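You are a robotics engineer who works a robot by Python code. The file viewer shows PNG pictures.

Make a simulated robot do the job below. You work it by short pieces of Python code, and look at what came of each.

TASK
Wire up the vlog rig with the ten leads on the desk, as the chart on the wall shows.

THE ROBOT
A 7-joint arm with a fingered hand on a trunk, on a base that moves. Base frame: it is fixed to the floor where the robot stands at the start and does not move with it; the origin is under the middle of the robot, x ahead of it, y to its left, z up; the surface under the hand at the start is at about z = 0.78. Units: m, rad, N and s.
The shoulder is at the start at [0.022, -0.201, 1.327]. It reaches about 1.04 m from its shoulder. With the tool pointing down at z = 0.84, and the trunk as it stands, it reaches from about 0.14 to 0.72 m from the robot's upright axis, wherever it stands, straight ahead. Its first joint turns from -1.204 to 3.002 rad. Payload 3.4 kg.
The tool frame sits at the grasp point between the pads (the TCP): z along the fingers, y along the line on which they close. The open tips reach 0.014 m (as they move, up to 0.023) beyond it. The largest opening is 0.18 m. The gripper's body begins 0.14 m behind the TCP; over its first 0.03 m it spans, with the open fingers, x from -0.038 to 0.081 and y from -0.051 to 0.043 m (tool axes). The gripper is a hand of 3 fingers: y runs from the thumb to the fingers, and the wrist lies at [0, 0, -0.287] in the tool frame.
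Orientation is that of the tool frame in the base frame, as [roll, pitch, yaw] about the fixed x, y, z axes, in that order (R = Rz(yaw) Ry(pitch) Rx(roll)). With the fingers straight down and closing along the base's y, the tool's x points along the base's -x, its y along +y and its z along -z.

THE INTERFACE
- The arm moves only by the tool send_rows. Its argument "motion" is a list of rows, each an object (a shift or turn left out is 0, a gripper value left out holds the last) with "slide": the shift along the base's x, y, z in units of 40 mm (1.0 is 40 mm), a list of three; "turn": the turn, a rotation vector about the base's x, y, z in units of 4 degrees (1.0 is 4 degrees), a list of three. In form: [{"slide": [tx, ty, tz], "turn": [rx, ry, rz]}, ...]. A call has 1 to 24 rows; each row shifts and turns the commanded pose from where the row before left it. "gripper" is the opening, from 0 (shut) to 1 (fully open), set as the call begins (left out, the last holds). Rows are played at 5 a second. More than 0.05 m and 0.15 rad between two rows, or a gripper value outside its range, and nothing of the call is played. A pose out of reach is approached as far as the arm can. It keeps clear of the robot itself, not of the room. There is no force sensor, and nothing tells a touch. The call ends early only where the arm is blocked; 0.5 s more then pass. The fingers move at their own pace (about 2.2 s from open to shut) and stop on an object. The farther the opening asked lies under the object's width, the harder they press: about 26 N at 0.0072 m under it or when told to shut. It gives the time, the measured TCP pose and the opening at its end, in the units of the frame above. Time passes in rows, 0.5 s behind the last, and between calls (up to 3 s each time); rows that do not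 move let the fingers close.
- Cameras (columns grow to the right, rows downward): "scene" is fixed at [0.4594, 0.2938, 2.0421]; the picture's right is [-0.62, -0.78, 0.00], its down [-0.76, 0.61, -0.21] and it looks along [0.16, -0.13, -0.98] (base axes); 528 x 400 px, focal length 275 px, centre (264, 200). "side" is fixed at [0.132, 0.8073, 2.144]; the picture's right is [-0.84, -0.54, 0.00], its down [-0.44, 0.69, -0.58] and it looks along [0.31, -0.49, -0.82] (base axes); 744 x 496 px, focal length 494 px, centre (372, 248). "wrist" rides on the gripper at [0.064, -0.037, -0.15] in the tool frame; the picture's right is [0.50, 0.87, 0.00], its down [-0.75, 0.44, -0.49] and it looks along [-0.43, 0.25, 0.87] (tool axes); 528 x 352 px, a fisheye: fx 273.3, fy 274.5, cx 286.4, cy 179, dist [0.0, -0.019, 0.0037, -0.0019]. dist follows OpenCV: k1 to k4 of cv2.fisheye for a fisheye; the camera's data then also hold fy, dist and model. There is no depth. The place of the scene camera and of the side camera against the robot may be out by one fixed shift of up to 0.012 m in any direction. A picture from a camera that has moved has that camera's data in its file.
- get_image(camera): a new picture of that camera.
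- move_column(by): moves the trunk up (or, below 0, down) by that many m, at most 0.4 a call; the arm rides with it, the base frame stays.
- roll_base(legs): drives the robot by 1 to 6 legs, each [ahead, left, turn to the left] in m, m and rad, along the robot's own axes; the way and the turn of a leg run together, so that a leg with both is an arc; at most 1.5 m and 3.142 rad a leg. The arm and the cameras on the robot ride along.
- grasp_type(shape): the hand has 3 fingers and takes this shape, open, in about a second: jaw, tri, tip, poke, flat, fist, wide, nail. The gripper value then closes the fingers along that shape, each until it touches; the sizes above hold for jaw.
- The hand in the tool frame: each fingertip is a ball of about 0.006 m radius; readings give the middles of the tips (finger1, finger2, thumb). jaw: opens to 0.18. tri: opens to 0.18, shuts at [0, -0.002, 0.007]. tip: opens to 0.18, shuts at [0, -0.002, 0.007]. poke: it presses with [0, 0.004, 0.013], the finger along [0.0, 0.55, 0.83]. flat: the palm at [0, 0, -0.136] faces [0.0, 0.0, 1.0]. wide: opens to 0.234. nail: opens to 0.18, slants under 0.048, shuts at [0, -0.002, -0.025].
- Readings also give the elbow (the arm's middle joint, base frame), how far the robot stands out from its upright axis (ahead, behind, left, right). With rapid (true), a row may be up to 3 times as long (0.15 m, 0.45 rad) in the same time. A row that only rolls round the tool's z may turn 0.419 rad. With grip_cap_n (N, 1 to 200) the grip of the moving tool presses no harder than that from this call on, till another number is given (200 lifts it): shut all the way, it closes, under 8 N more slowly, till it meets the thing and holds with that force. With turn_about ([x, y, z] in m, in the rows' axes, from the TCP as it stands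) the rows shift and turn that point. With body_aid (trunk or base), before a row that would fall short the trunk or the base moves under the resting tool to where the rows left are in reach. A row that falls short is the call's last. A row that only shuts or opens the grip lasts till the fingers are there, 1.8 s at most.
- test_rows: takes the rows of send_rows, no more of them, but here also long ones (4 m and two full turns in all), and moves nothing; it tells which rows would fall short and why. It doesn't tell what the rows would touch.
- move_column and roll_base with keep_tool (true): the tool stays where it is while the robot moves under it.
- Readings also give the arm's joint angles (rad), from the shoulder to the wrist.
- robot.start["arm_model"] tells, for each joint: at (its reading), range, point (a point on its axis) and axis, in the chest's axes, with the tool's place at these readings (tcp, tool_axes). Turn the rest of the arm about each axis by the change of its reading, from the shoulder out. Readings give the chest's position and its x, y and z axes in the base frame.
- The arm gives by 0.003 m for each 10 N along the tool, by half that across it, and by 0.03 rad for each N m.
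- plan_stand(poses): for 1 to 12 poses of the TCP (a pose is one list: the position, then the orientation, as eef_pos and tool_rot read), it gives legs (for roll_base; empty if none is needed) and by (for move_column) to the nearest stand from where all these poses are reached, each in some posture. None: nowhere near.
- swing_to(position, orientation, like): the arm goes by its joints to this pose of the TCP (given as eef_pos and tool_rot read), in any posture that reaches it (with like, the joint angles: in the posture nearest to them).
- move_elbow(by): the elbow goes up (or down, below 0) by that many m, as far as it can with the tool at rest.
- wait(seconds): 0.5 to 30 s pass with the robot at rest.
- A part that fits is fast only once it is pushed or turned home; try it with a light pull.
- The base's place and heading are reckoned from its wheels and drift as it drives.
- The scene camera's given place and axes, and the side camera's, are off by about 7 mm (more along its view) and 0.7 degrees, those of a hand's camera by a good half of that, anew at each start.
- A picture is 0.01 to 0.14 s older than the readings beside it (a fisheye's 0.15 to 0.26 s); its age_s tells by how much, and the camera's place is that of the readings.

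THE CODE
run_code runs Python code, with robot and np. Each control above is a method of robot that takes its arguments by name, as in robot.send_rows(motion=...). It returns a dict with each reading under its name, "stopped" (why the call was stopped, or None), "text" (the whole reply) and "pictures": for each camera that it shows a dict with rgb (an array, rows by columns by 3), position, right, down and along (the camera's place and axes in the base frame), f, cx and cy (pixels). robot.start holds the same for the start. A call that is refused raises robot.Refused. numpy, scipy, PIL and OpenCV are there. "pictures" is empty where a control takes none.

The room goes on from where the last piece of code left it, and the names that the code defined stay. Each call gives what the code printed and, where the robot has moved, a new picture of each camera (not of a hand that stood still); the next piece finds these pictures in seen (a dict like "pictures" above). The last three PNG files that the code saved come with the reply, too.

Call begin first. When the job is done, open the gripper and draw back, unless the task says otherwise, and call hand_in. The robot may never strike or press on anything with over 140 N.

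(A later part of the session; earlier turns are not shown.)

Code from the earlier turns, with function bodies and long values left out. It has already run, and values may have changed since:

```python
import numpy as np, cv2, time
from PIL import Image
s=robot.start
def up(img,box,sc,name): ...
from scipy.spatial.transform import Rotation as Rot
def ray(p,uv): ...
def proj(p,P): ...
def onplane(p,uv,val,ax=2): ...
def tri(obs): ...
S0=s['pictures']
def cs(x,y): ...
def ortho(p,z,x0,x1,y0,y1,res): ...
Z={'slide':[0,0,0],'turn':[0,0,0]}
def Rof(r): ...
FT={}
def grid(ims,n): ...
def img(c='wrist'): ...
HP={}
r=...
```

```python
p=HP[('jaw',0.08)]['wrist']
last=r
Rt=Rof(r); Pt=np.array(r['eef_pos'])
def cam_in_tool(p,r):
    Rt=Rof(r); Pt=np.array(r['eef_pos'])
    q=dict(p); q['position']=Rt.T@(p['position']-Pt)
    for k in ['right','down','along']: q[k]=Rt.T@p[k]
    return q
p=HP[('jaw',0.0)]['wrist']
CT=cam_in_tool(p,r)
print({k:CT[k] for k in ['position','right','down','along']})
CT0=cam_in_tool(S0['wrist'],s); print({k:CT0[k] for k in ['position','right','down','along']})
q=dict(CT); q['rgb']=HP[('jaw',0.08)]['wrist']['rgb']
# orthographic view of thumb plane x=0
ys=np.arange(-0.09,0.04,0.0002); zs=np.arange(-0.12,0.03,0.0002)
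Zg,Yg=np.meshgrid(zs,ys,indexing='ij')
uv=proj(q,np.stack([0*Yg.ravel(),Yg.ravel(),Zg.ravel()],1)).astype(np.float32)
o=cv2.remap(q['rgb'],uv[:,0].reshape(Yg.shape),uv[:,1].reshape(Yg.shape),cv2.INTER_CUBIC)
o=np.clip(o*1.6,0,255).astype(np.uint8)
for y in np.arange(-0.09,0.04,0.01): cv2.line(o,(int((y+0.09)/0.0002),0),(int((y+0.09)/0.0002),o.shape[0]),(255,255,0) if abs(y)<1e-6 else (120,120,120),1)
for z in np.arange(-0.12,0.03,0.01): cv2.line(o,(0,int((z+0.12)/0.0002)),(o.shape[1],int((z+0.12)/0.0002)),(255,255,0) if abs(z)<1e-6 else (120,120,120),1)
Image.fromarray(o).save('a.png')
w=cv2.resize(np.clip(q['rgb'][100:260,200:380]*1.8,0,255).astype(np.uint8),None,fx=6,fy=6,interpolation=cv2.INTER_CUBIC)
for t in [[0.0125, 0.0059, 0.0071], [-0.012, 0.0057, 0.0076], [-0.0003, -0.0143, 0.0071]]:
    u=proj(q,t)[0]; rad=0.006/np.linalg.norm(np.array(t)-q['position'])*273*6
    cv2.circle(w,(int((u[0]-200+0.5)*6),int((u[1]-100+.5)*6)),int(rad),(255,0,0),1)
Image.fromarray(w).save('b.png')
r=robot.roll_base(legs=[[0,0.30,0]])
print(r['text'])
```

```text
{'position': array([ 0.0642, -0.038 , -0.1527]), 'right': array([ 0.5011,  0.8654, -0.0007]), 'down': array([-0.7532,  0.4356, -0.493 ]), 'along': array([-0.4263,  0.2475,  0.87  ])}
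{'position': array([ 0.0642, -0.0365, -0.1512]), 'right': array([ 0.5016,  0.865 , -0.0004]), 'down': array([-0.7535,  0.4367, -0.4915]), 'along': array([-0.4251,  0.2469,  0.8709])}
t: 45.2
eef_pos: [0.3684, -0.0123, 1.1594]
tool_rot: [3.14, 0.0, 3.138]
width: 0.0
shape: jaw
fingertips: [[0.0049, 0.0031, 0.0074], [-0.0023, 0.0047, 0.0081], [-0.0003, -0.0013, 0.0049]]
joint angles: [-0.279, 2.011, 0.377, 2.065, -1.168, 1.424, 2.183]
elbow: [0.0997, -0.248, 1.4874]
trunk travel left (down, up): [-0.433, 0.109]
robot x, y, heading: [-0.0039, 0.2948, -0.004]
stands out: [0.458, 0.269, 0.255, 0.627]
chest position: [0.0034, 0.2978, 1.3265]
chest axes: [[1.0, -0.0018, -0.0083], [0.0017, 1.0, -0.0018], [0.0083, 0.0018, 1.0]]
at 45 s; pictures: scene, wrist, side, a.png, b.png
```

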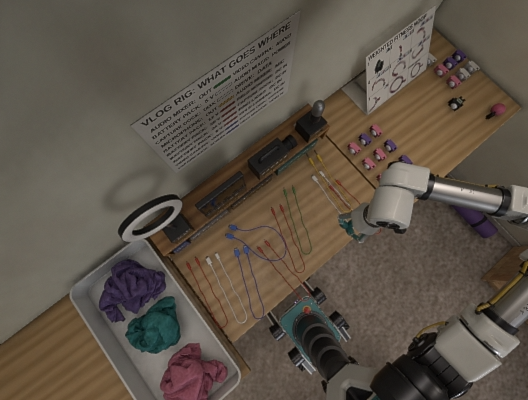

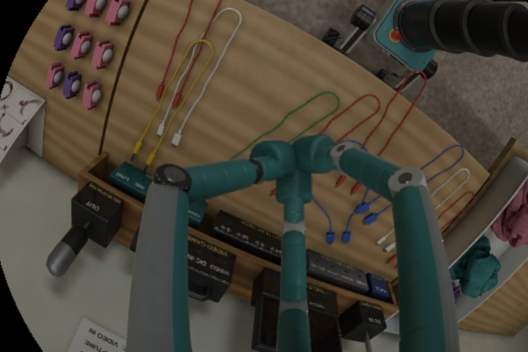

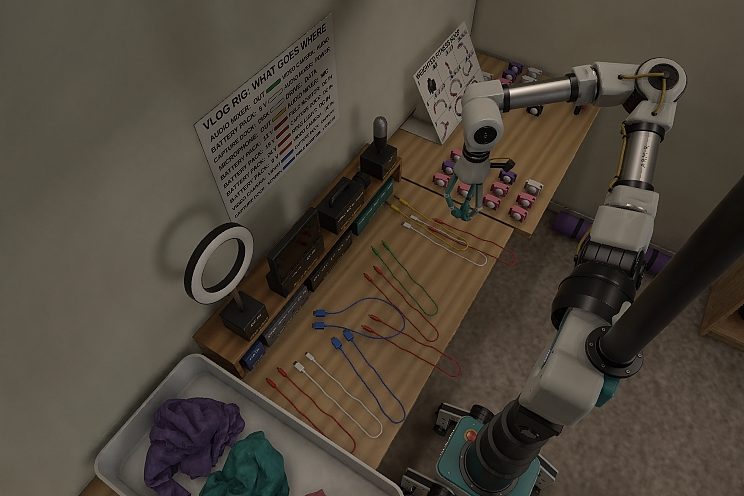

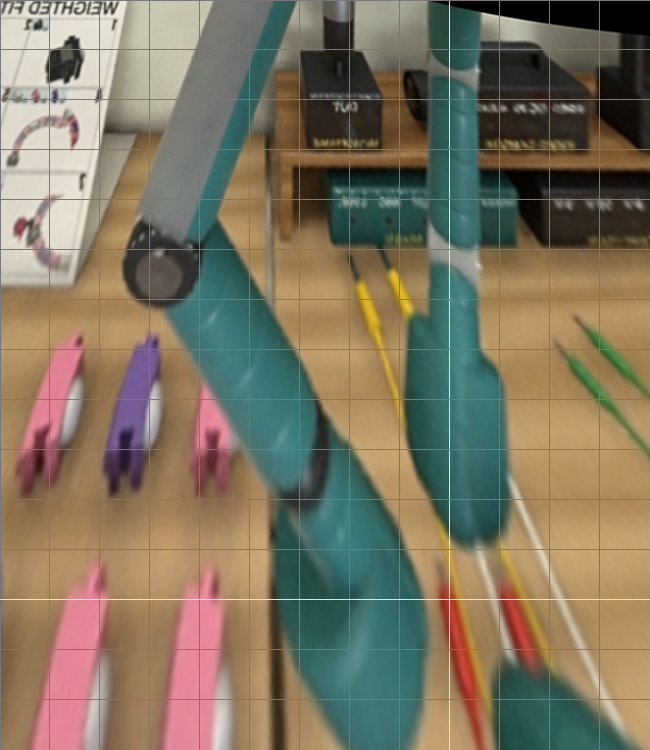

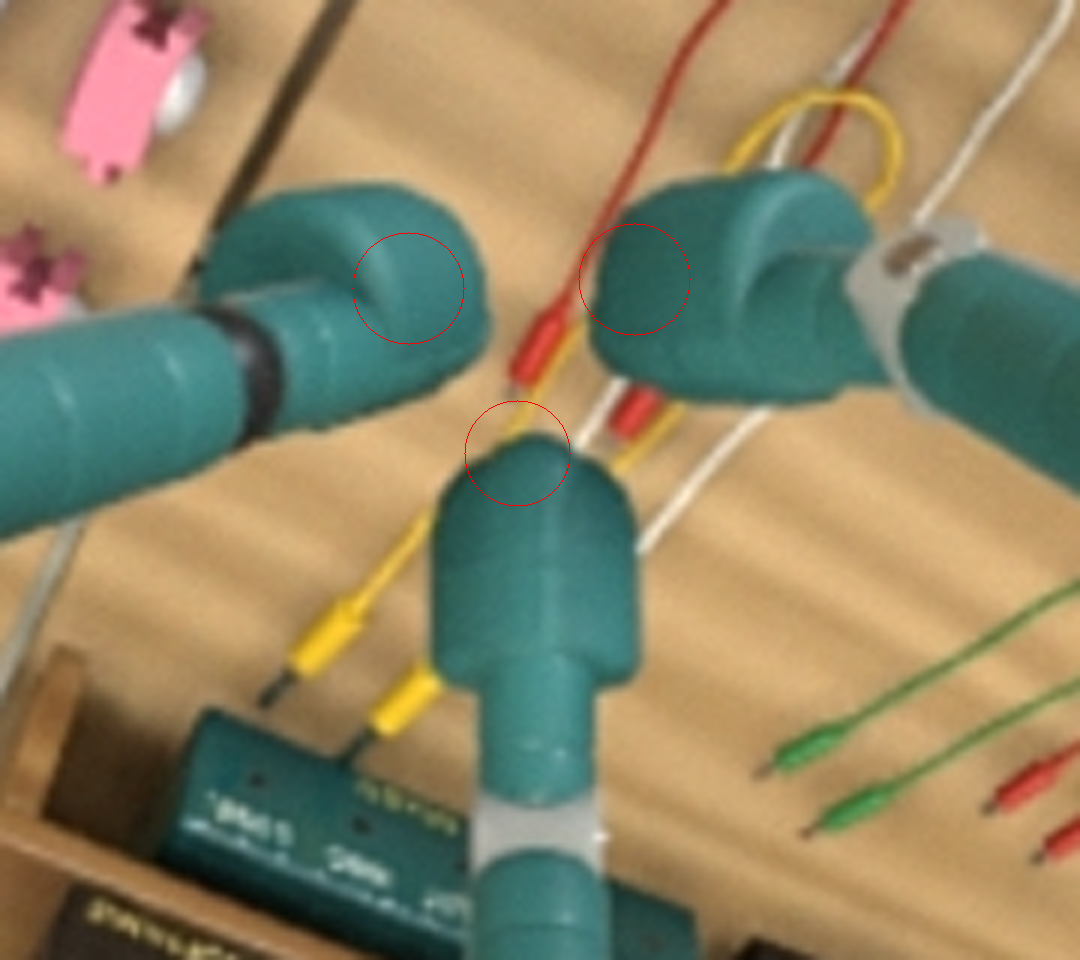

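```python
for n,a,b in [('TL',(180+82/6,750/6),(120+63/6,750/6)),('TR',(180+912/6,72/6),(120+1080/6,60/6)),('BR',(180+957/6,715/6),(120+1005/6,550/6))]:
    print(n,tri([(S0['side'],a),(S0['scene'],b)]))
class St: pass
G=St()
G.r=r; G.P=np.array(r['eef_pos']); G.R=Rof(r)
def rows_to(P0,R0,P1,R1,vs=0.03,vr=0.1):
    dP=np.array(P1)-P0; rv=Rot.from_matrix(R1@R0.T).as_rotvec()
    n=max(1,int(np.ceil(max(np.linalg.norm(dP)/vs,np.linalg.norm(rv)/vr))))
    return [{'slide':(dP/n/0.04).tolist(),'turn':(rv/n/np.radians(4)).tolist()} for _ in range(n)]
def play(rows,**kw):
    for i in range(0,len(rows),24):
        r=robot.send_rows(motion=rows[i:i+24],**kw); G.r=r
        if r['stopped']:
            print('STOPPED',r['stopped']); G.P=np.array(r['eef_pos']); G.R=Rof(r); return False
    return True
def err():
    r=G.r
    return (np.array(r['eef_pos'])-G.P)*1000, np.degrees(Rot.from_matrix(Rof(r)@G.R.T).as_rotvec())
def go(P=None,R=None,vs=0.03,vr=0.1,quiet=False,hold=0,**kw):
    P=G.P.copy() if P is None else np.array(P,float); R=G.R.copy() if R is None else R
    rows=rows_to(G.P,G.R,P,R,vs,vr)+[Z]*hold
    ok=play(rows,**kw)
    if ok: G.P=P; G.R=R
    if not quiet:
        e=err(); print('go',np.round(G.P,4),'err mm',np.round(e[0],1),'deg',np.round(e[1],2),'w',G.r['width'],'t',G.r['t'])
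    return ok
R0=np.array([[-1,0,0],[0,1,0],[0,0,-1.]])
def Rx(a): return Rot.from_euler('x',a,degrees=True).as_matrix()
def Ry(a): return Rot.from_euler('y',a,degrees=True).as_matrix()
def Rz(a): return Rot.from_euler('z',a,degrees=True).as_matrix()
def ori(tilt,spin=0,yaw=0,roll=0):
    # spin about vertical first, then lean back by tilt (fingers point to +x), then roll about x, yaw
    return Rz(yaw)@Rx(roll)@Ry(-tilt)@Rz(spin)@R0
print(ori(30))
def test(P,R):
    dP=np.array(P)-G.P; rv=Rot.from_matrix(R@G.R.T).as_rotvec()
    t=robot.test_rows(motion=[{'slide':(dP/0.04).tolist(),'turn':(rv/np.radians(4)).tolist()}])
    return t['text']
print(test([0.62,0.15,1.2],ori(64,-30)))
```

```text
TL (array([0.8701, 0.3429, 1.468 ]), [array([-3.4, -1.9]), array([3.1, 2. ])])
TR (array([ 0.8751, -0.1573,  1.4662]), [array([-1.4, -0.4]), array([1.3, 0.8])])
BR (array([ 0.8747, -0.1553,  1.1232]), [array([-1.6, -0.3]), array([1.2, 0.6])])
[[-0.866  0.     0.5  ]
 [ 0.     1.     0.   ]
 [-0.5    0.    -0.866]]
would fall short: row 1 (row 1: joint 1, 7 at its end (1 is at the shoulder); short by 0.101 m and 0.419 rad; another posture of the arm reaches the last pose; with body_aid the robot looks for a place from which the rows are in reach)
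fingertips at the last pose, as now bent (base frame): [[0.626, 0.153, 1.194], [0.63, 0.151, 1.2], [0.625, 0.147, 1.197]]
at 45 s; pictures: scene, wrist, side
```

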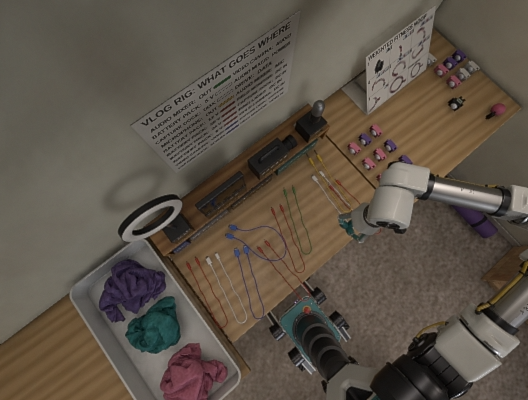

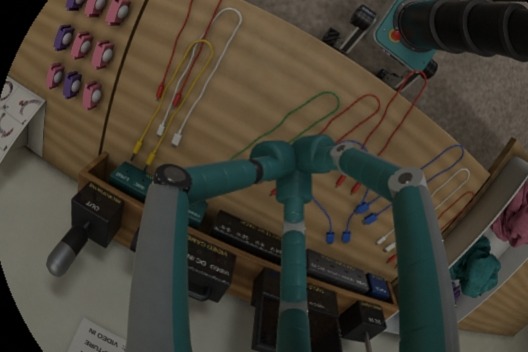

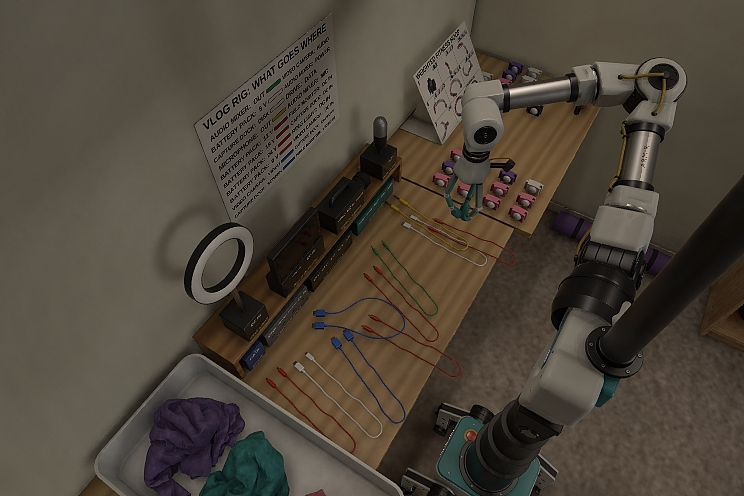

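```python
print(test([0.62,0.1,1.2],ori(90,90)))
print(test([0.62,0.1,1.2],ori(64,0)))
for spin in [-30,0,90,210]:
  for P in [[0.70,-0.22,0.81],[0.70,0.15,0.81],[0.70,0.52,0.81],[0.5,0.2,0.79]]:
    print(spin,P,test(P,ori(45,spin)).split('\n')[0])
```

```text
would fall short: row 1 (row 1: joint 2, 5 at its end (1 is at the shoulder); short by 0.033 m and 0.262 rad; another posture of the arm reaches the last pose; with body_aid the robot looks for a place from which the rows are in reach)
fingertips at the last pose, as now bent (base frame): [[0.628, 0.093, 1.197], [0.629, 0.1, 1.195], [0.626, 0.098, 1.201]]
every row is in reach
fingertips at the last pose, as now bent (base frame): [[0.625, 0.101, 1.192], [0.629, 0.103, 1.198], [0.625, 0.097, 1.198]]
-30 [0.7, -0.22, 0.81] would fall short: row 1 (row 1: joint 1 at its end (1 is at the shoulder); short by 0.113 m and 0.209 rad; another posture of the arm reaches the last pose; with body_aid the robot looks for a place from which the rows are in reach)
-30 [0.7, 0.15, 0.81] would fall short: row 1 (row 1: joint 1, 7 at its end (1 is at the shoulder); short by 0.216 m and 0.401 rad; another posture of the arm reaches the last pose; with body_aid the robot looks for a place from which the rows are in reach)
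-30 [0.7, 0.52, 0.81] would fall short: row 1 (row 1: joint 2, 7 at its end (1 is at the shoulder); short by 0.444 m and 0.593 rad; another posture of the arm reaches the last pose; with body_aid the robot looks for a place from which the rows are in reach)
-30 [0.5, 0.2, 0.79] would fall short: row 1 (row 1: joint 1, 7 at its end (1 is at the shoulder); short by 0.242 m and 0.506 rad; another posture of the arm reaches the last pose; with body_aid the robot looks for a place from which the rows are in reach)
0 [0.7, -0.22, 0.81] would fall short: row 1 (row 1: joint 1 at its end (1 is at the shoulder); short by 0.104 m and 0.157 rad; another posture of the arm reaches the last pose; with body_aid the robot looks for a place from which the rows are in reach)
0 [0.7, 0.15, 0.81] would fall short: row 1 (row 1: joint 1, 7 at its end (1 is at the shoulder); short by 0.173 m and 0.262 rad; another posture of the arm reaches the last pose; with body_aid the robot looks for a place from which the rows are in reach)
0 [0.7, 0.52, 0.81] would fall short: row 1 (row 1: joint 1, 2 at its end (1 is at the shoulder); short by 0.408 m and 0.436 rad; another posture of the arm reaches the last pose; with body_aid the robot looks for a place from which the rows are in reach)
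0 [0.5, 0.2, 0.79] would fall short: row 1 (row 1: joint 1, 7 at its end (1 is at the shoulder); short by 0.211 m and 0.367 rad; another posture of the arm reaches the last pose; with body_aid the robot looks for a place from which the rows are in reach)
90 [0.7, -0.22, 0.81] would fall short: row 1 (row 1: joint 1 at its end (1 is at the shoulder); short by 0.092 m and 0.297 rad; another posture of the arm reaches the last pose; with body_aid the robot looks for a place from which the rows are in reach)
90 [0.7, 0.15, 0.81] would fall short: row 1 (row 1: joint 1, 2 at its end (1 is at the shoulder); short by 0.182 m and 0.611 rad; another posture of the arm reaches the last pose; with body_aid the robot looks for a place from which the rows are in reach)
90 [0.7, 0.52, 0.81] would fall short: row 1 (row 1: joint 1, 2 at its end (1 is at the shoulder); short by 0.451 m and 1.082 rad; another posture of the arm reaches the last pose; with body_aid the robot looks for a place from which the rows are in reach)
90 [0.5, 0.2, 0.79] would fall short: row 1 (row 1: joint 1, 2 at its end (1 is at the shoulder); short by 0.176 m and 0.681 rad; another posture of the arm reaches the last pose; with body_aid the robot looks for a place from which the rows are in reach)
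210 [0.7, -0.22, 0.81] would fall short: row 1 (row 1: joint 1 at its end (1 is at the shoulder); short by 0.131 m and 0.663 rad; another posture of the arm reaches the last pose; with body_aid the robot looks for a place from which the rows are in reach)
210 [0.7, 0.15, 0.81] would fall short: row 1 (row 1: joint 1, 7 at its end (1 is at the shoulder); short by 0.137 m and 0.716 rad; another posture of the arm reaches the last pose; with body_aid the robot looks for a place from which the rows are in reach)
210 [0.7, 0.52, 0.81] would fall short: row 1 (row 1: joint 2, 7 at its end (1 is at the shoulder); short by 0.47 m and 1.728 rad; another posture of the arm reaches the last pose; with body_aid the robot looks for a place from which the rows are in reach)
210 [0.5, 0.2, 0.79] would fall short: row 1 (row 1: joint 1, 7 at its end (1 is at the shoulder); short by 0.127 m and 0.75 rad; another posture of the arm reaches the last pose; with body_aid the robot looks for a place from which the rows are in reach)
at 45 s; pictures: scene, wrist, side
```

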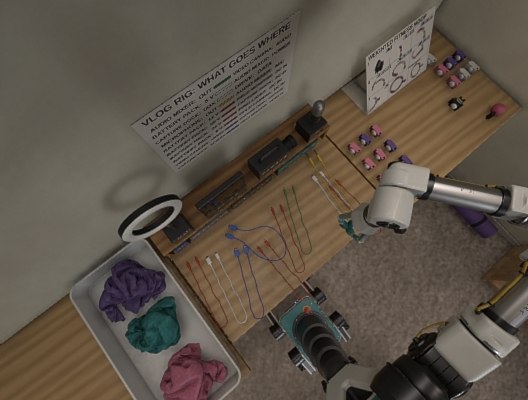

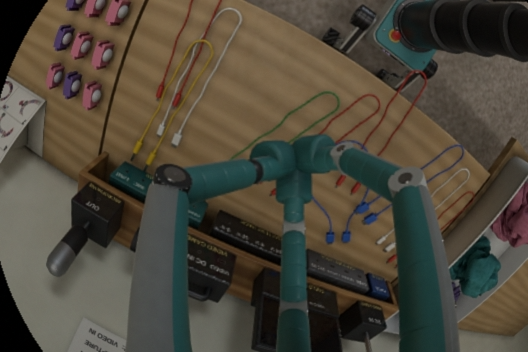

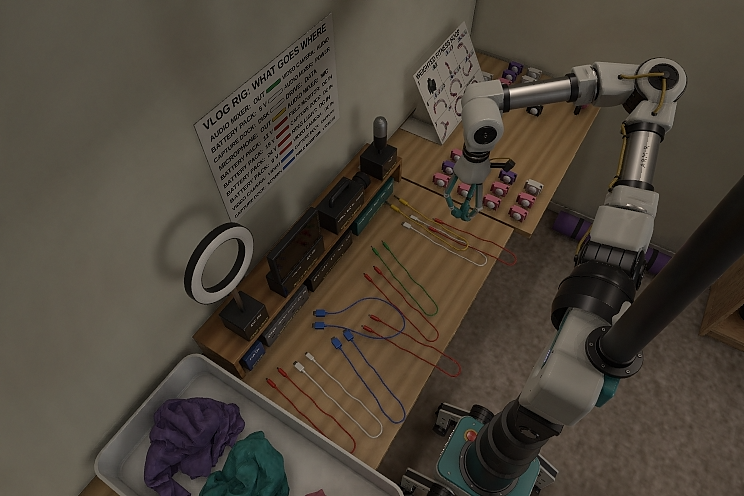

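```python
AM=s['arm_model']
Q0=np.array(AM['at']); RG=np.array(AM['range']); PT=np.array(AM['point']); AX=np.array(AM['axis']); AX/=np.linalg.norm(AX,axis=1)[:,None]
TCP0=np.array(AM['tcp']); TA=np.array(AM['tool_axes']).T
u_,_,v_=np.linalg.svd(TA); TA=u_@v_
def rodr(a,t):
    K=np.array([[0,-a[2],a[1]],[a[2],0,-a[0]],[-a[1],a[0],0]]); return np.eye(3)+np.sin(t)*K+(1-np.cos(t))*K@K
def fk(q,full=False):
    R=np.eye(3); t=np.zeros(3); pts=[]; axs=[]
    for i in range(7):
        pts.append(R@PT[i]+t); axs.append(R@AX[i])
        Ri=rodr(AX[i],q[i]-Q0[i]); ti=PT[i]-Ri@PT[i]
        t=R@ti+t; R=R@Ri
    P=R@TCP0+t; Rt=R@TA
    return (P,Rt,np.array(pts),np.array(axs)) if full else (P,Rt)
def chest(r): return np.array(r['chest position']),np.array(r['chest axes']).T
def fkb(r):
    c,C=chest(r); P,R=fk(r['joint angles']); return c+C@P,C@R
print(fkb(G.r)[0],G.r['eef_pos'])
def ik(P,R,q,c,iters=80,center=0.15):
    q=np.array(q,float); mid=RG.mean(1); half=(RG[:,1]-RG[:,0])/2
    for it in range(iters):
        p,Rt,pts,axs=fk(q,True)
        e=np.r_[P-c-p,0.3*Rot.from_matrix(R@Rt.T).as_rotvec()]
        J=np.vstack([np.cross(axs,p-pts).T,0.3*axs.T])
        Ji=J.T@np.linalg.inv(J@J.T+1e-4*np.eye(6))
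        dq=Ji@e
        if it<iters-10: dq+=(np.eye(7)-Ji@J)@(-center*((q-mid)/half)**3)
        n=np.abs(dq).max()
        if n>0.3: dq*=0.3/n
        q=np.clip(q+dq,RG[:,0],RG[:,1])
    return q,np.linalg.norm(e),np.min(np.minimum(q-RG[:,0],RG[:,1]-q)),fk(q,True)[2][3]+c
rng=np.random.default_rng(0)
c=np.array(G.r['chest position'])
for spin in [90,-30,210]:
    sols=[]
    for k in range(16):
        q,e,m,el=ik(np.array([0.7,0.15,0.81]),ori(45,spin),rng.uniform(RG[:,0],RG[:,1]),c,150,0.3)
        if e<1e-3 and not any(np.abs(q-x).max()<0.3 for x in sols): sols.append(q); print(spin,q,round(m,2),el)
```

```text
[ 0.3675 -0.0076  1.1627] [0.3684, -0.0123, 1.1594]
90 [ 0.7569  0.6437 -1.4061  1.5903  0.0893 -0.9478 -1.7508] 0.92 [ 0.2497 -0.103   1.0957]
90 [ 0.9003  0.6635 -1.2885  1.4992 -2.7757  0.9118  1.1145] 0.09 [ 0.2794 -0.1098  1.1366]
-30 [ 0.4649  0.483  -0.9352  1.575   0.0138 -1.0003 -0.0337] 0.88 [ 0.1968 -0.0536  1.0225]
210 [ 0.2796  0.1951 -0.5099  1.5522 -0.0992 -1.0214  1.639 ] 0.6 [0.1537 0.0428 0.9707]
210 [ 0.9823  0.6674 -1.4095  1.4956 -2.757   0.8942 -0.8991] 0.11 [ 0.292  -0.1103  1.1554]
at 45 s; pictures: none, as the robot has not moved
```

```python
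qn=np.array([0.7569,0.6437,-1.4061,1.5903,0.0893,-0.9478,-1.7508])
T=[([0.70,-0.25,0.81],0),([0.70,0.15,0.81],0),([0.70,0.53,0.81],0),([0.72,0.43,0.91],0),([0.72,-0.26,0.91],0),([0.5,0.23,0.79],0),([0.5,0.23,0.88],0),([0.5,-0.22,0.79],0),([0.63,0.55,0.79],-7),([0.54,0.33,0.79],-22),([0.64,0.3,0.79],30),([0.55,0.5,0.9],0)]
for dc in [[0,0,0],[0,0,-0.1],[0,0.08,-0.1],[0,0.08,-0.2],[-0.08,0.08,-0.15]]:
    print(dc)
    for P,yw in T:
        q,e,m,el=ik(np.array(P),ori(50,90,yw),qn,c+dc,60,0.3)
        print('  ',P,yw,np.round(q,2),round(e,3),round(m,2),np.round(el,2))
```

```text
[0, 0, 0]
   [0.7, -0.25, 0.81] 0 [ 0.66  1.04 -1.25  0.97 -0.67  0.12 -1.06] 0.0 0.93 [ 0.17 -0.21  1.16]
   [0.7, 0.15, 0.81] 0 [ 0.68  0.64 -1.36  1.57 -0.08 -0.91 -1.69] 0.0 0.94 [ 0.23 -0.1   1.08]
   [0.7, 0.53, 0.81] 0 [ 0.79 -0.28 -1.5   0.78 -0.11 -1.05 -1.58] 0.0 0.12 [0.28 0.24 1.08]
   [0.72, 0.43, 0.91] 0 [ 0.95  0.08 -1.51  1.35  0.09 -1.28 -1.65] 0.0 0.48 [0.34 0.11 1.11]
   [0.72, -0.26, 0.91] 0 [ 1.23  1.2  -1.92  1.31  0.41 -0.1  -1.85] 0.0 0.65 [ 0.18 -0.24  1.26]
   [0.5, 0.23, 0.79] 0 [ 0.23  0.58 -1.25  1.92 -0.47 -1.22 -1.69] 0.0 0.59 [ 0.11 -0.08  1.  ]
   [0.5, 0.23, 0.88] 0 [ 0.33  0.63 -1.27  2.16 -0.35 -1.43 -1.78] 0.0 0.35 [ 0.14 -0.1   1.02]
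   [0.5, -0.22, 0.79] 0 [ 0.07  1.4  -0.95  1.49 -1.4  -0.2  -0.28] 0.0 1.03 [ 0.05 -0.27  1.24]
   [0.63, 0.55, 0.79] -7 [ 0.67 -0.37 -1.48  0.76 -0.26 -1.21 -1.46] 0.0 0.03 [0.24 0.27 1.06]
   [0.54, 0.33, 0.79] -22 [ 0.26  0.04 -1.13  1.49 -0.62 -1.51 -1.61] 0.0 0.44 [0.13 0.12 0.96]
   [0.64, 0.3, 0.79] 30 [ 0.8   0.61 -1.63  1.6  -0.09 -0.59 -1.82] 0.0 0.91 [ 0.26 -0.09  1.1 ]
   [0.55, 0.5, 0.9] 0 [ 0.62 -0.05 -1.45  1.58 -0.26 -1.6  -1.7 ] 0.0 0.35 [0.25 0.15 1.02]
[0, 0, -0.1]
   [0.7, -0.25, 0.81] 0 [ 1.1   1.25 -1.73  1.42  0.43 -0.17 -1.94] 0.0 0.83 [ 0.15 -0.25  1.16]
   [0.7, 0.15, 0.81] 0 [ 0.84  0.73 -1.39  1.81  0.1  -1.08 -1.75] 0.0 0.7 [ 0.25 -0.13  1.03]
   [0.7, 0.53, 0.81] 0 [ 0.96 -0.17 -1.55  1.12  0.09 -1.29 -1.61] 0.0 0.23 [0.33 0.2  1.01]
   [0.72, 0.43, 0.91] 0 [ 1.2   0.13 -1.61  1.54  0.33 -1.41 -1.58] 0.0 0.53 [0.38 0.09 1.09]
   [0.72, -0.26, 0.91] 0 [ 1.11  1.3  -1.43  1.55  1.   -0.45 -2.56] 0.0 0.44 [ 0.14 -0.26  1.18]
   [0.5, 0.23, 0.79] 0 [ 0.35  0.63 -1.27  2.19 -0.34 -1.45 -1.78] 0.0 0.33 [ 0.14 -0.1   0.92]
   [0.5, 0.23, 0.88] 0 [ 0.56  0.65 -1.33  2.38 -0.16 -1.68 -1.78] 0.0 0.13 [ 0.2  -0.11  0.96]
   [0.5, -0.22, 0.79] 0 [ 0.15  1.64 -1.05  1.73 -1.09 -0.22 -0.46] 0.0 0.79 [ 0.04 -0.28  1.23]
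   [0.63, 0.55, 0.79] -7 [ 0.81 -0.27 -1.51  1.11 -0.08 -1.47 -1.53] 0.0 0.13 [0.28 0.24 0.98]
   [0.54, 0.33, 0.79] -22 [ 0.3   0.02 -1.09  1.71 -0.59 -1.71 -1.79] 0.0 0.3 [0.15 0.12 0.87]
   [0.64, 0.3, 0.79] 30 [ 0.95  0.7  -1.63  1.86  0.12 -0.76 -1.93] 0.0 0.65 [ 0.28 -0.12  1.05]
   [0.55, 0.5, 0.9] 0 [ 1.06 -0.01 -1.67  1.81  0.2  -1.8  -1.42] 0.0 0.21 [0.36 0.14 1.04]
[0, 0.08, -0.1]
   [0.7, -0.25, 0.81] 0 [ 0.82  1.18 -1.28  0.93 -0.73  0.33 -0.98] 0.0 0.89 [ 0.16 -0.16  1.12]
   [0.7, 0.15, 0.81] 0 [ 0.81  0.89 -1.36  1.82  0.13 -0.93 -1.78] 0.0 0.69 [ 0.22 -0.1   1.05]
   [0.7, 0.53, 0.81] 0 [ 0.94  0.04 -1.52  1.37  0.07 -1.33 -1.63] 0.0 0.44 [0.33 0.2  1.  ]
   [0.72, 0.43, 0.91] 0 [ 1.17  0.32 -1.57  1.71  0.31 -1.39 -1.62] 0.0 0.62 [0.37 0.09 1.08]
   [0.72, -0.26, 0.91] 0 [ 1.02  1.27 -1.22  1.33  1.4  -0.5  -3.  ] 0.018 0.0 [ 0.15 -0.18  1.17]
   [0.5, 0.23, 0.79] 0 [ 0.34  0.88 -1.25  2.25 -0.29 -1.3  -1.7 ] 0.0 0.26 [ 0.12 -0.09  0.98]
   [0.5, 0.23, 0.88] 0 [ 0.55  0.93 -1.3   2.46 -0.11 -1.49 -1.72] 0.0 0.05 [ 0.16 -0.11  1.02]
   [0.5, -0.22, 0.79] 0 [-0.57  1.78 -0.35  1.51 -1.96 -0.25  0.6 ] 0.0 0.58 [ 0.08 -0.19  1.27]
   [0.63, 0.55, 0.79] -7 [ 0.76 -0.06 -1.45  1.38 -0.12 -1.52 -1.59] 0.0 0.34 [0.29 0.24 0.95]
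   [0.54, 0.33, 0.79] -22 [ 0.27  0.2  -1.05  1.88 -0.52 -1.68 -1.81] 0.0 0.32 [0.14 0.13 0.86]
   [0.64, 0.3, 0.79] 30 [ 0.95  0.88 -1.64  1.89  0.13 -0.62 -1.95] 0.0 0.62 [ 0.24 -0.09  1.07]
   [0.55, 0.5, 0.9] 0 [ 0.97  0.18 -1.59  2.    0.09 -1.81 -1.52] 0.0 0.2 [0.34 0.14 1.01]
[0, 0.08, -0.2]
   [0.7, -0.25, 0.81] 0 [ 0.98  1.34 -1.23  1.44  1.32 -0.46 -2.95] 0.0 0.05 [ 0.13 -0.18  1.07]
   [0.7, 0.15, 0.81] 0 [ 1.    0.97 -1.38  1.99  0.33 -1.07 -1.84] 0.0 0.52 [ 0.23 -0.12  1.  ]
   [0.7, 0.53, 0.81] 0 [ 1.2   0.09 -1.62  1.56  0.33 -1.45 -1.55] 0.0 0.49 [0.38 0.18 0.99]
   [0.72, 0.43, 0.91] 0 [ 1.44  0.35 -1.64  1.81  0.55 -1.44 -1.57] 0.0 0.57 [0.39 0.08 1.08]
   [0.72, -0.26, 0.91] 0 [ 1.11  1.31 -1.08  1.4   1.39 -0.72 -3.  ] 0.017 0.0 [ 0.14 -0.18  1.09]
   [0.5, 0.23, 0.79] 0 [ 0.58  0.94 -1.31  2.48 -0.08 -1.51 -1.71] 0.0 0.03 [ 0.17 -0.11  0.92]
   [0.5, 0.23, 0.88] 0 [ 0.89  0.99 -1.37  2.51  0.19 -1.66 -1.66] 0.071 0.0 [ 0.21 -0.12  0.99]
   [0.5, -0.22, 0.79] 0 [ 1.11  1.8  -1.79  1.75 -0.49  0.06 -1.13] 0.0 0.76 [-0.03 -0.2   1.15]
   [0.63, 0.55, 0.79] -7 [ 1.1  -0.   -1.63  1.61  0.24 -1.69 -1.42] 0.0 0.32 [0.36 0.22 0.95]
   [0.54, 0.33, 0.79] -22 [ 0.43  0.18 -1.06  2.06 -0.43 -1.93 -1.91] 0.0 0.07 [0.19 0.14 0.79]
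   [0.64, 0.3, 0.79] 30 [ 1.11  0.95 -1.6   2.09  0.38 -0.76 -2.07] 0.0 0.43 [ 0.25 -0.11  1.02]
   [0.55, 0.5, 0.9] 0 [ 1.66  0.17 -1.9   2.17  0.69 -1.68 -1.06] 0.0 0.33 [0.4  0.15 1.15]
[-0.08, 0.08, -0.15]
   [0.7, -0.25, 0.81] 0 [ 1.07  1.03 -1.24  1.    1.52 -0.48 -3.  ] 0.078 0.0 [ 0.14 -0.13  1.08]
   [0.7, 0.15, 0.81] 0 [ 1.04  0.8  -1.44  1.65  0.34 -0.89 -1.88] 0.0 0.86 [ 0.19 -0.07  1.04]
   [0.7, 0.53, 0.81] 0 [ 1.12 -0.02 -1.55  1.17  0.26 -1.2  -1.69] 0.0 0.38 [0.29 0.22 1.01]
   [0.72, 0.43, 0.91] 0 [ 1.32  0.25 -1.57  1.47  0.47 -1.25 -1.73] 0.0 0.65 [0.31 0.12 1.08]
   [0.72, -0.26, 0.91] 0 [ 1.24  1.03 -1.21  0.98  1.5  -0.67 -3.  ] 0.083 0.0 [ 0.15 -0.13  1.12]
   [0.5, 0.23, 0.79] 0 [ 0.65  0.87 -1.33  2.2  -0.03 -1.3  -1.71] 0.0 0.32 [ 0.11 -0.09  0.97]
   [0.5, 0.23, 0.88] 0 [ 0.91  0.93 -1.4   2.36  0.18 -1.44 -1.69] 0.0 0.16 [ 0.15 -0.11  1.03]
   [0.5, -0.22, 0.79] 0 [ 0.06  1.55 -0.74  1.52 -0.4   0.04 -1.18] 0.0 0.99 [-0.03 -0.2   1.15]
   [0.63, 0.55, 0.79] -7 [ 1.01 -0.08 -1.53  1.25  0.14 -1.43 -1.56] 0.0 0.32 [0.26 0.24 0.98]
   [0.54, 0.33, 0.79] -22 [ 0.68  0.31 -1.26  1.83 -0.14 -1.76 -1.61] 0.0 0.24 [0.19 0.09 0.89]
   [0.64, 0.3, 0.79] 30 [ 1.19  0.8  -1.72  1.75  0.41 -0.56 -2.07] 0.0 0.76 [ 0.21 -0.07  1.07]
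   [0.55, 0.5, 0.9] 0 [ 1.33  0.21 -1.72  1.9   0.43 -1.62 -1.38] 0.0 0.39 [0.31 0.14 1.08]
at 45 s; pictures: none, as the robot has not moved
```

```python
def rpy(R): return Rot.from_matrix(R).as_euler('xyz').tolist()
def sync():
    G.P=np.array(G.r['eef_pos']); G.R=Rof(G.r)
P=np.array([0.62,0.05,1.22]); R=ori(90,90,-15)
q,e,m,el=ik(P,R,qn,c,100,0.3); print(q,e,m,el)
G.r=robot.swing_to(position=P.tolist(),orientation=rpy(R),like=q.tolist()); print(G.r['text'])
G.P=P; G.R=R
go(gripper=1.0,hold=8)
def snap(c='wrist'):
    p=robot.get_image(camera=c)['pictures'][c]
    p['r']=G.r; p['P']=G.P.copy(); p['R']=G.R.copy()
    return p
def facev(p,x,y0,y1,z0,z1,res,gain=1.6):
    ys=np.arange(y1,y0,-res); zs=np.arange(z1,z0,-res)
    Zg,Yg=np.meshgrid(zs,ys,indexing='ij')
    uv=proj(p,np.stack([np.full(Yg.size,x),Yg.ravel(),Zg.ravel()],1)).astype(np.float32)
    o=cv2.remap(p['rgb'],uv[:,0].reshape(Yg.shape),uv[:,1].reshape(Yg.shape),cv2.INTER_CUBIC)
    return np.clip(o*gain,0,255).astype(np.uint8)
def sv(im,n='a.png'): Image.fromarray(im).save(n)
pc=snap()
sv(facev(pc,0.873,-0.2,0.4,1.08,1.5,0.0004))
```

```text
[ 0.4861  0.8279 -0.8784  2.2744 -0.5999 -1.3832 -1.8053] 3.6499095834996194e-16 0.23886125888254695 [ 0.1698 -0.164   1.0932]
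t: 51.1
eef_pos: [0.6202, 0.0497, 1.2209]
tool_rot: [-1.573, 0.0, -1.83]
width: 0.0
shape: jaw
fingertips: [[0.0049, 0.0031, 0.0074], [-0.0023, 0.0047, 0.0081], [-0.0003, -0.0013, 0.0049]]
joint angles: [1.663, 0.958, -2.248, 2.321, -0.347, -1.688, -1.107]
elbow: [0.2624, -0.2058, 1.3334]
trunk travel left (down, up): [-0.433, 0.109]
robot x, y, heading: [-0.0039, 0.2945, -0.004]
stands out: [0.639, 0.27, 0.256, 0.587]
chest position: [0.0035, 0.2894, 1.3334]
chest axes: [[1.0, -0.0018, -0.0084], [0.0018, 1.0, 0.0044], [0.0084, -0.0044, 1.0]]
go [0.62 0.05 1.22] err mm [ 0.6 -0.5  0.4] deg [-0.02  0.14  0.09] w 0.1789 t 54.4
at 54 s; pictures: scene, wrist, side, a.png
```

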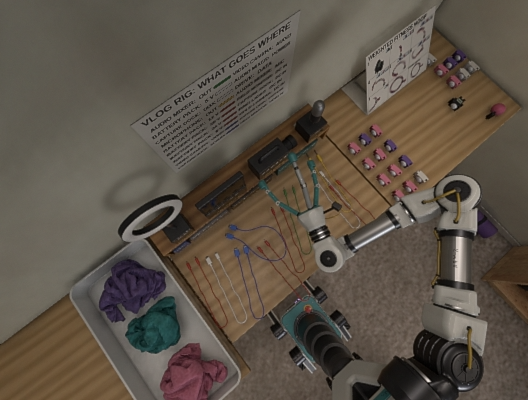

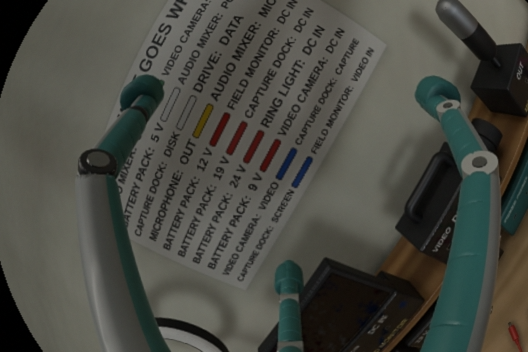

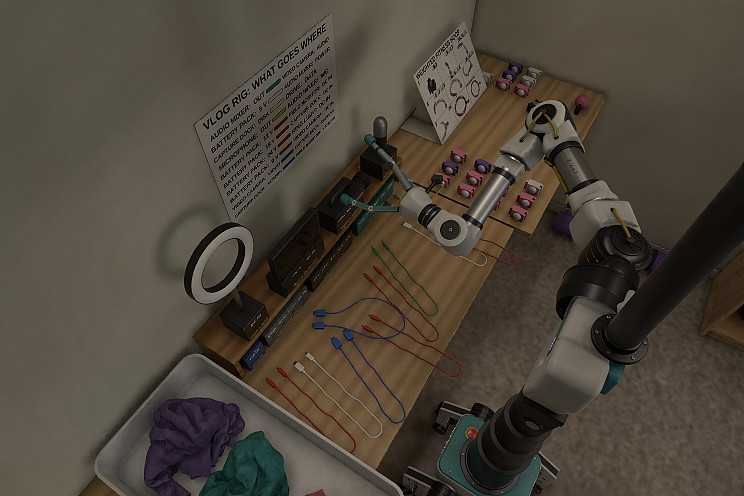

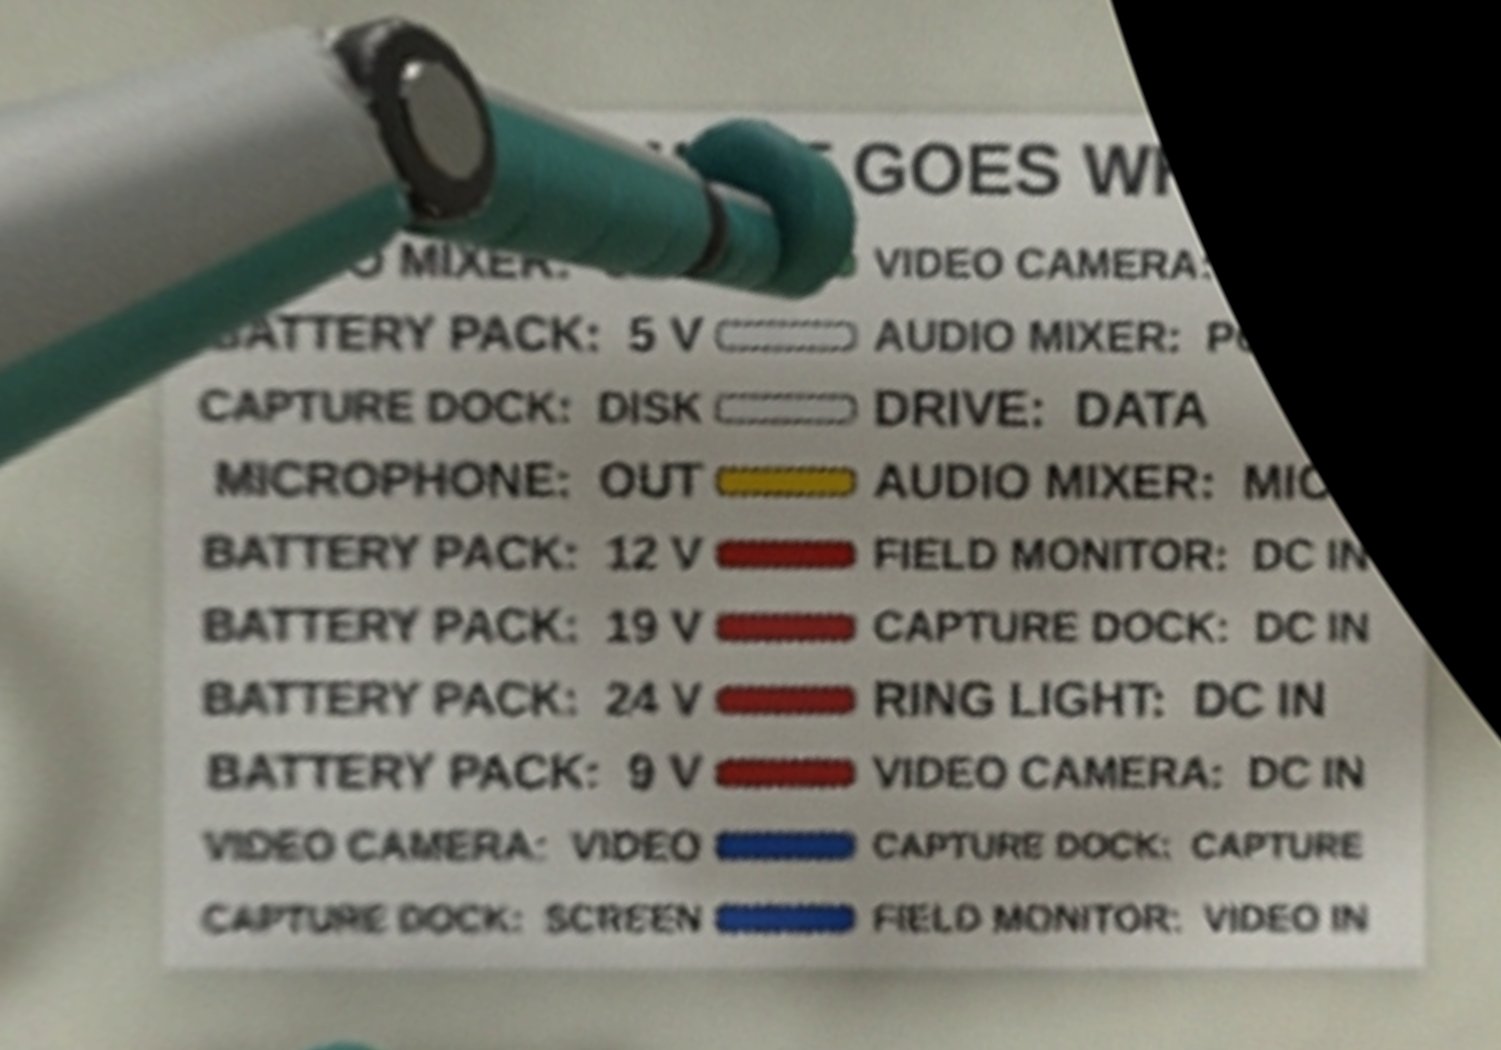

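```python
SV=[]
go([0.61,-0.2,0.92],ori(58,90,-15),vs=0.04)
print(G.r['joint angles'],G.r['elbow'])
SV.append(snap())
for y in [-0.1,0.0,0.1,0.2,0.3,0.4]:
    if not go([0.61,y,0.92],ori(58,90,-15+15*max(0,y)/0.4),hold=1): break
    print(G.r['joint angles'],G.r['elbow'])
    SV.append(snap())
sv(grid([np.clip(p['rgb']*1.5,0,255).astype(np.uint8) for p in SV],3))
```

```text
go [ 0.61 -0.2   0.92] err mm [ 0.1 -0.1 -2.9] deg [0.25 0.03 0.09] w 0.1789 t 57.0
[1.257, 1.36, -2.093, 1.817, -0.356, -0.716, -0.997] [0.1147, -0.2778, 1.2835]
go [ 0.61 -0.1   0.92] err mm [-0.2  1.1 -0.9] deg [ 0.15  0.12 -0.02] w 0.1789 t 58.4
[1.222, 1.222, -2.072, 1.969, -0.253, -0.99, -1.07] [0.1654, -0.2551, 1.2637]
go [0.61 0.   0.92] err mm [ 3.1  0.9 -1.3] deg [ 0.15  0.12 -0.02] w 0.1789 t 59.9
[1.223, 1.014, -2.086, 2.035, -0.166, -1.243, -1.068] [0.2268, -0.2185, 1.242]
go [0.61 0.1  0.92] err mm [-0.2 -0.7  0. ] deg [ 0.27  0.16 -0.22] w 0.1789 t 61.7
[1.203, 0.827, -2.066, 2.054, -0.122, -1.384, -1.086] [0.277, -0.1715, 1.2172]
go [0.61 0.2  0.92] err mm [ 0.4 -1.5  0.3] deg [ 0.06  0.03 -0.02] w 0.1789 t 63.0
[1.178, 0.621, -2.037, 2.005, -0.075, -1.478, -1.11] [0.3192, -0.1054, 1.1935]
go [0.61 0.3  0.92] err mm [-2.8 -3.2  4.1] deg [ 0.18  0.14 -0.04] w 0.1789 t 64.4
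[1.155, 0.415, -1.991, 1.923, -0.017, -1.538, -1.15] [0.3473, -0.0345, 1.1735]
go [0.61 0.4  0.92] err mm [ 0.5 -0.2  1.7] deg [ 0.06 -0.07 -0.07] w 0.1789 t 65.9
[1.131, 0.197, -1.96, 1.758, 0.028, -1.532, -1.192] [0.3619, 0.0476, 1.158]
at 66 s; pictures: scene, wrist, side, a.png
```

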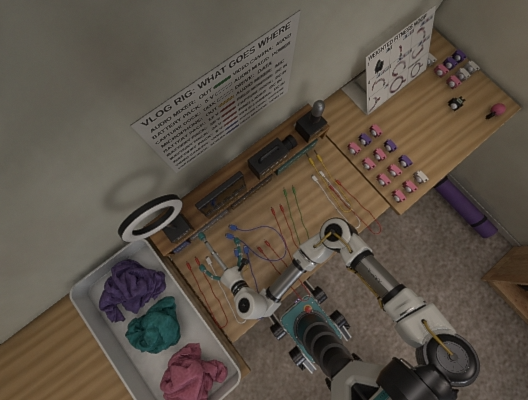

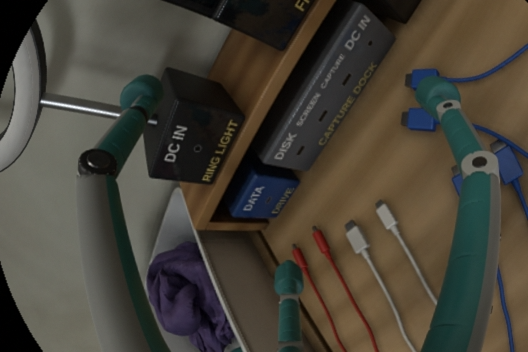

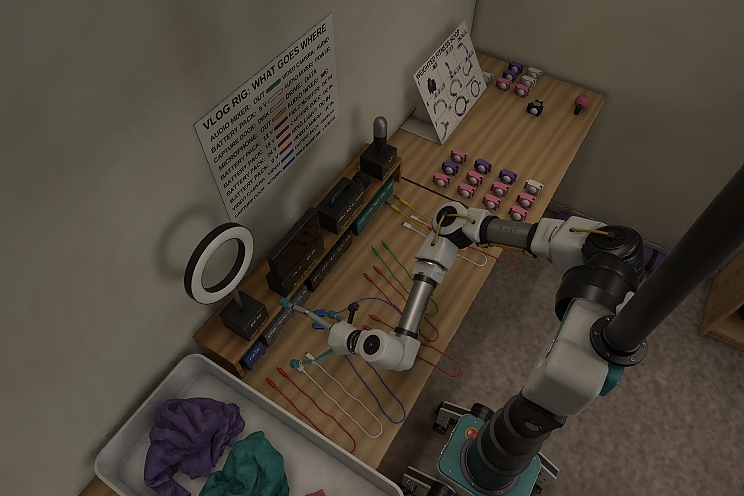

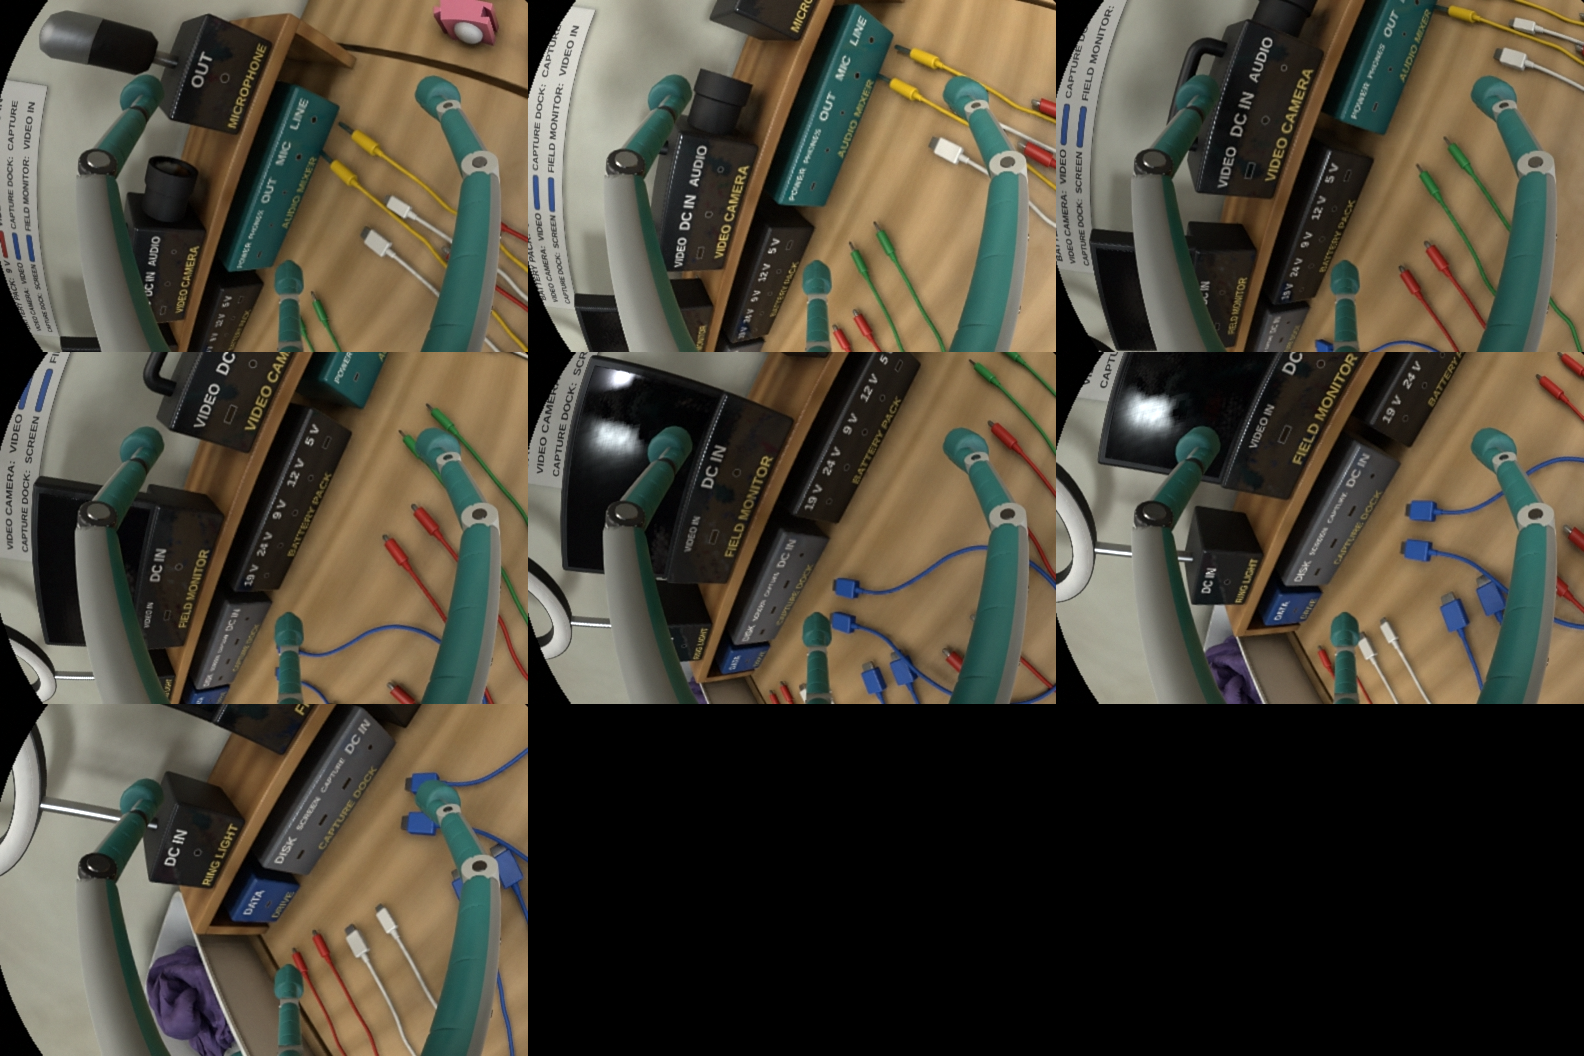

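```python
def gray(p): return cv2.cvtColor(p['rgb'],cv2.COLOR_RGB2GRAY).astype(np.float32)
def shift(pa,pb,box):
    x0,y0,x1,y1=box
    a=gray(pa)[y0:y1,x0:x1]; b=gray(pb)[y0:y1,x0:x1]
    W=np.eye(2,3,dtype=np.float32)
    cc,W=cv2.findTransformECC(a,b,W,cv2.MOTION_TRANSLATION,(3,50,1e-5),None,3)
    return W[:,2]
pa=SV[-1]
for k in range(6):
    if k<3: G.r=robot.wait(seconds=1.0)
    else: go(quiet=True)
    pb=snap()
    print(G.r['t'],np.round(err()[0],1),np.round(err()[1],2),pb['position'],G.r['chest position'],shift(pa,pb,(180,40,380,230)),shift(pa,pb,(70,140,130,260)),G.r['joint angles'])
sv(np.vstack([facev(p,0.722,p['P'][1]-0.15,p['P'][1]+0.2,0.77,0.96,0.0004) for p in SV[0:3]]),'a.png')
sv(np.vstack([facev(p,0.722,p['P'][1]-0.15,p['P'][1]+0.2,0.77,0.96,0.0004) for p in SV[3:7]]),'b.png')
```

```text
66.9 [ 0.5 -0.4  1.7] [ 0.06 -0.07  0.05] [0.5024 0.3347 1.0334] [0.0049, 0.2936, 1.3334] [-0.1246  0.0077] [ 0.0043 -0.0055] [1.131, 0.197, -1.96, 1.758, 0.028, -1.531, -1.192]
67.9 [ 0.4 -0.2  1.6] [ 0.06 -0.07  0.05] [0.5024 0.3349 1.0334] [0.0049, 0.2937, 1.3334] [-0.0398 -0.1892] [-0.0005  0.0021] [1.131, 0.197, -1.96, 1.758, 0.028, -1.531, -1.192]
68.9 [ 0.5 -0.4  1.6] [ 0.06 -0.07  0.05] [0.5024 0.3347 1.0334] [0.0049, 0.2937, 1.3334] [-0.0892 -0.0543] [ 0.016  -0.0268] [1.131, 0.197, -1.96, 1.758, 0.028, -1.531, -1.192]
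69.1 [ 0.5 -0.4  1.6] [ 0.06 -0.07  0.05] [0.5024 0.3347 1.0334] [0.0049, 0.2937, 1.3334] [-0.0807 -0.0203] [ 0.02   -0.0111] [1.131, 0.197, -1.96, 1.758, 0.028, -1.531, -1.192]
69.4 [ 0.5 -0.4  1.6] [ 0.06 -0.07  0.05] [0.5024 0.3347 1.0334] [0.0049, 0.2937, 1.3334] [-0.1122  0.0058] [-0.0003 -0.0024] [1.131, 0.197, -1.96, 1.758, 0.028, -1.531, -1.192]
69.7 [ 0.5 -0.4  1.6] [ 0.06 -0.07  0.05] [0.5024 0.3347 1.0334] [0.0049, 0.2937, 1.3334] [-0.1173  0.0045] [ 0.0202 -0.0141] [1.131, 0.197, -1.96, 1.758, 0.028, -1.531, -1.192]
Traceback (most recent call last):
  File "code12", line 16, in <module>
    sv(np.vstack([facev(p,0.722,p['P'][1]-0.15,p['P'][1]+0.2,0.77,0.96,0.0004) for p in SV[3:7]]),'b.png')
       ~~~~~~~~~^^^^^^^^^^^^^^^^^^^^^^^^^^^^^^^^^^^^^^^^^^^^^^^^^^^^^^^^^^^^^^^^^^^^^^^^^^^^^^^^^
ValueError: all the input array dimensions except for the concatenation axis must match exactly, but along dimension 1, the array at index 0 has size 875 and the array at index 3 has size 876
at 70 s; pictures: scene, wrist, side, a.png
```

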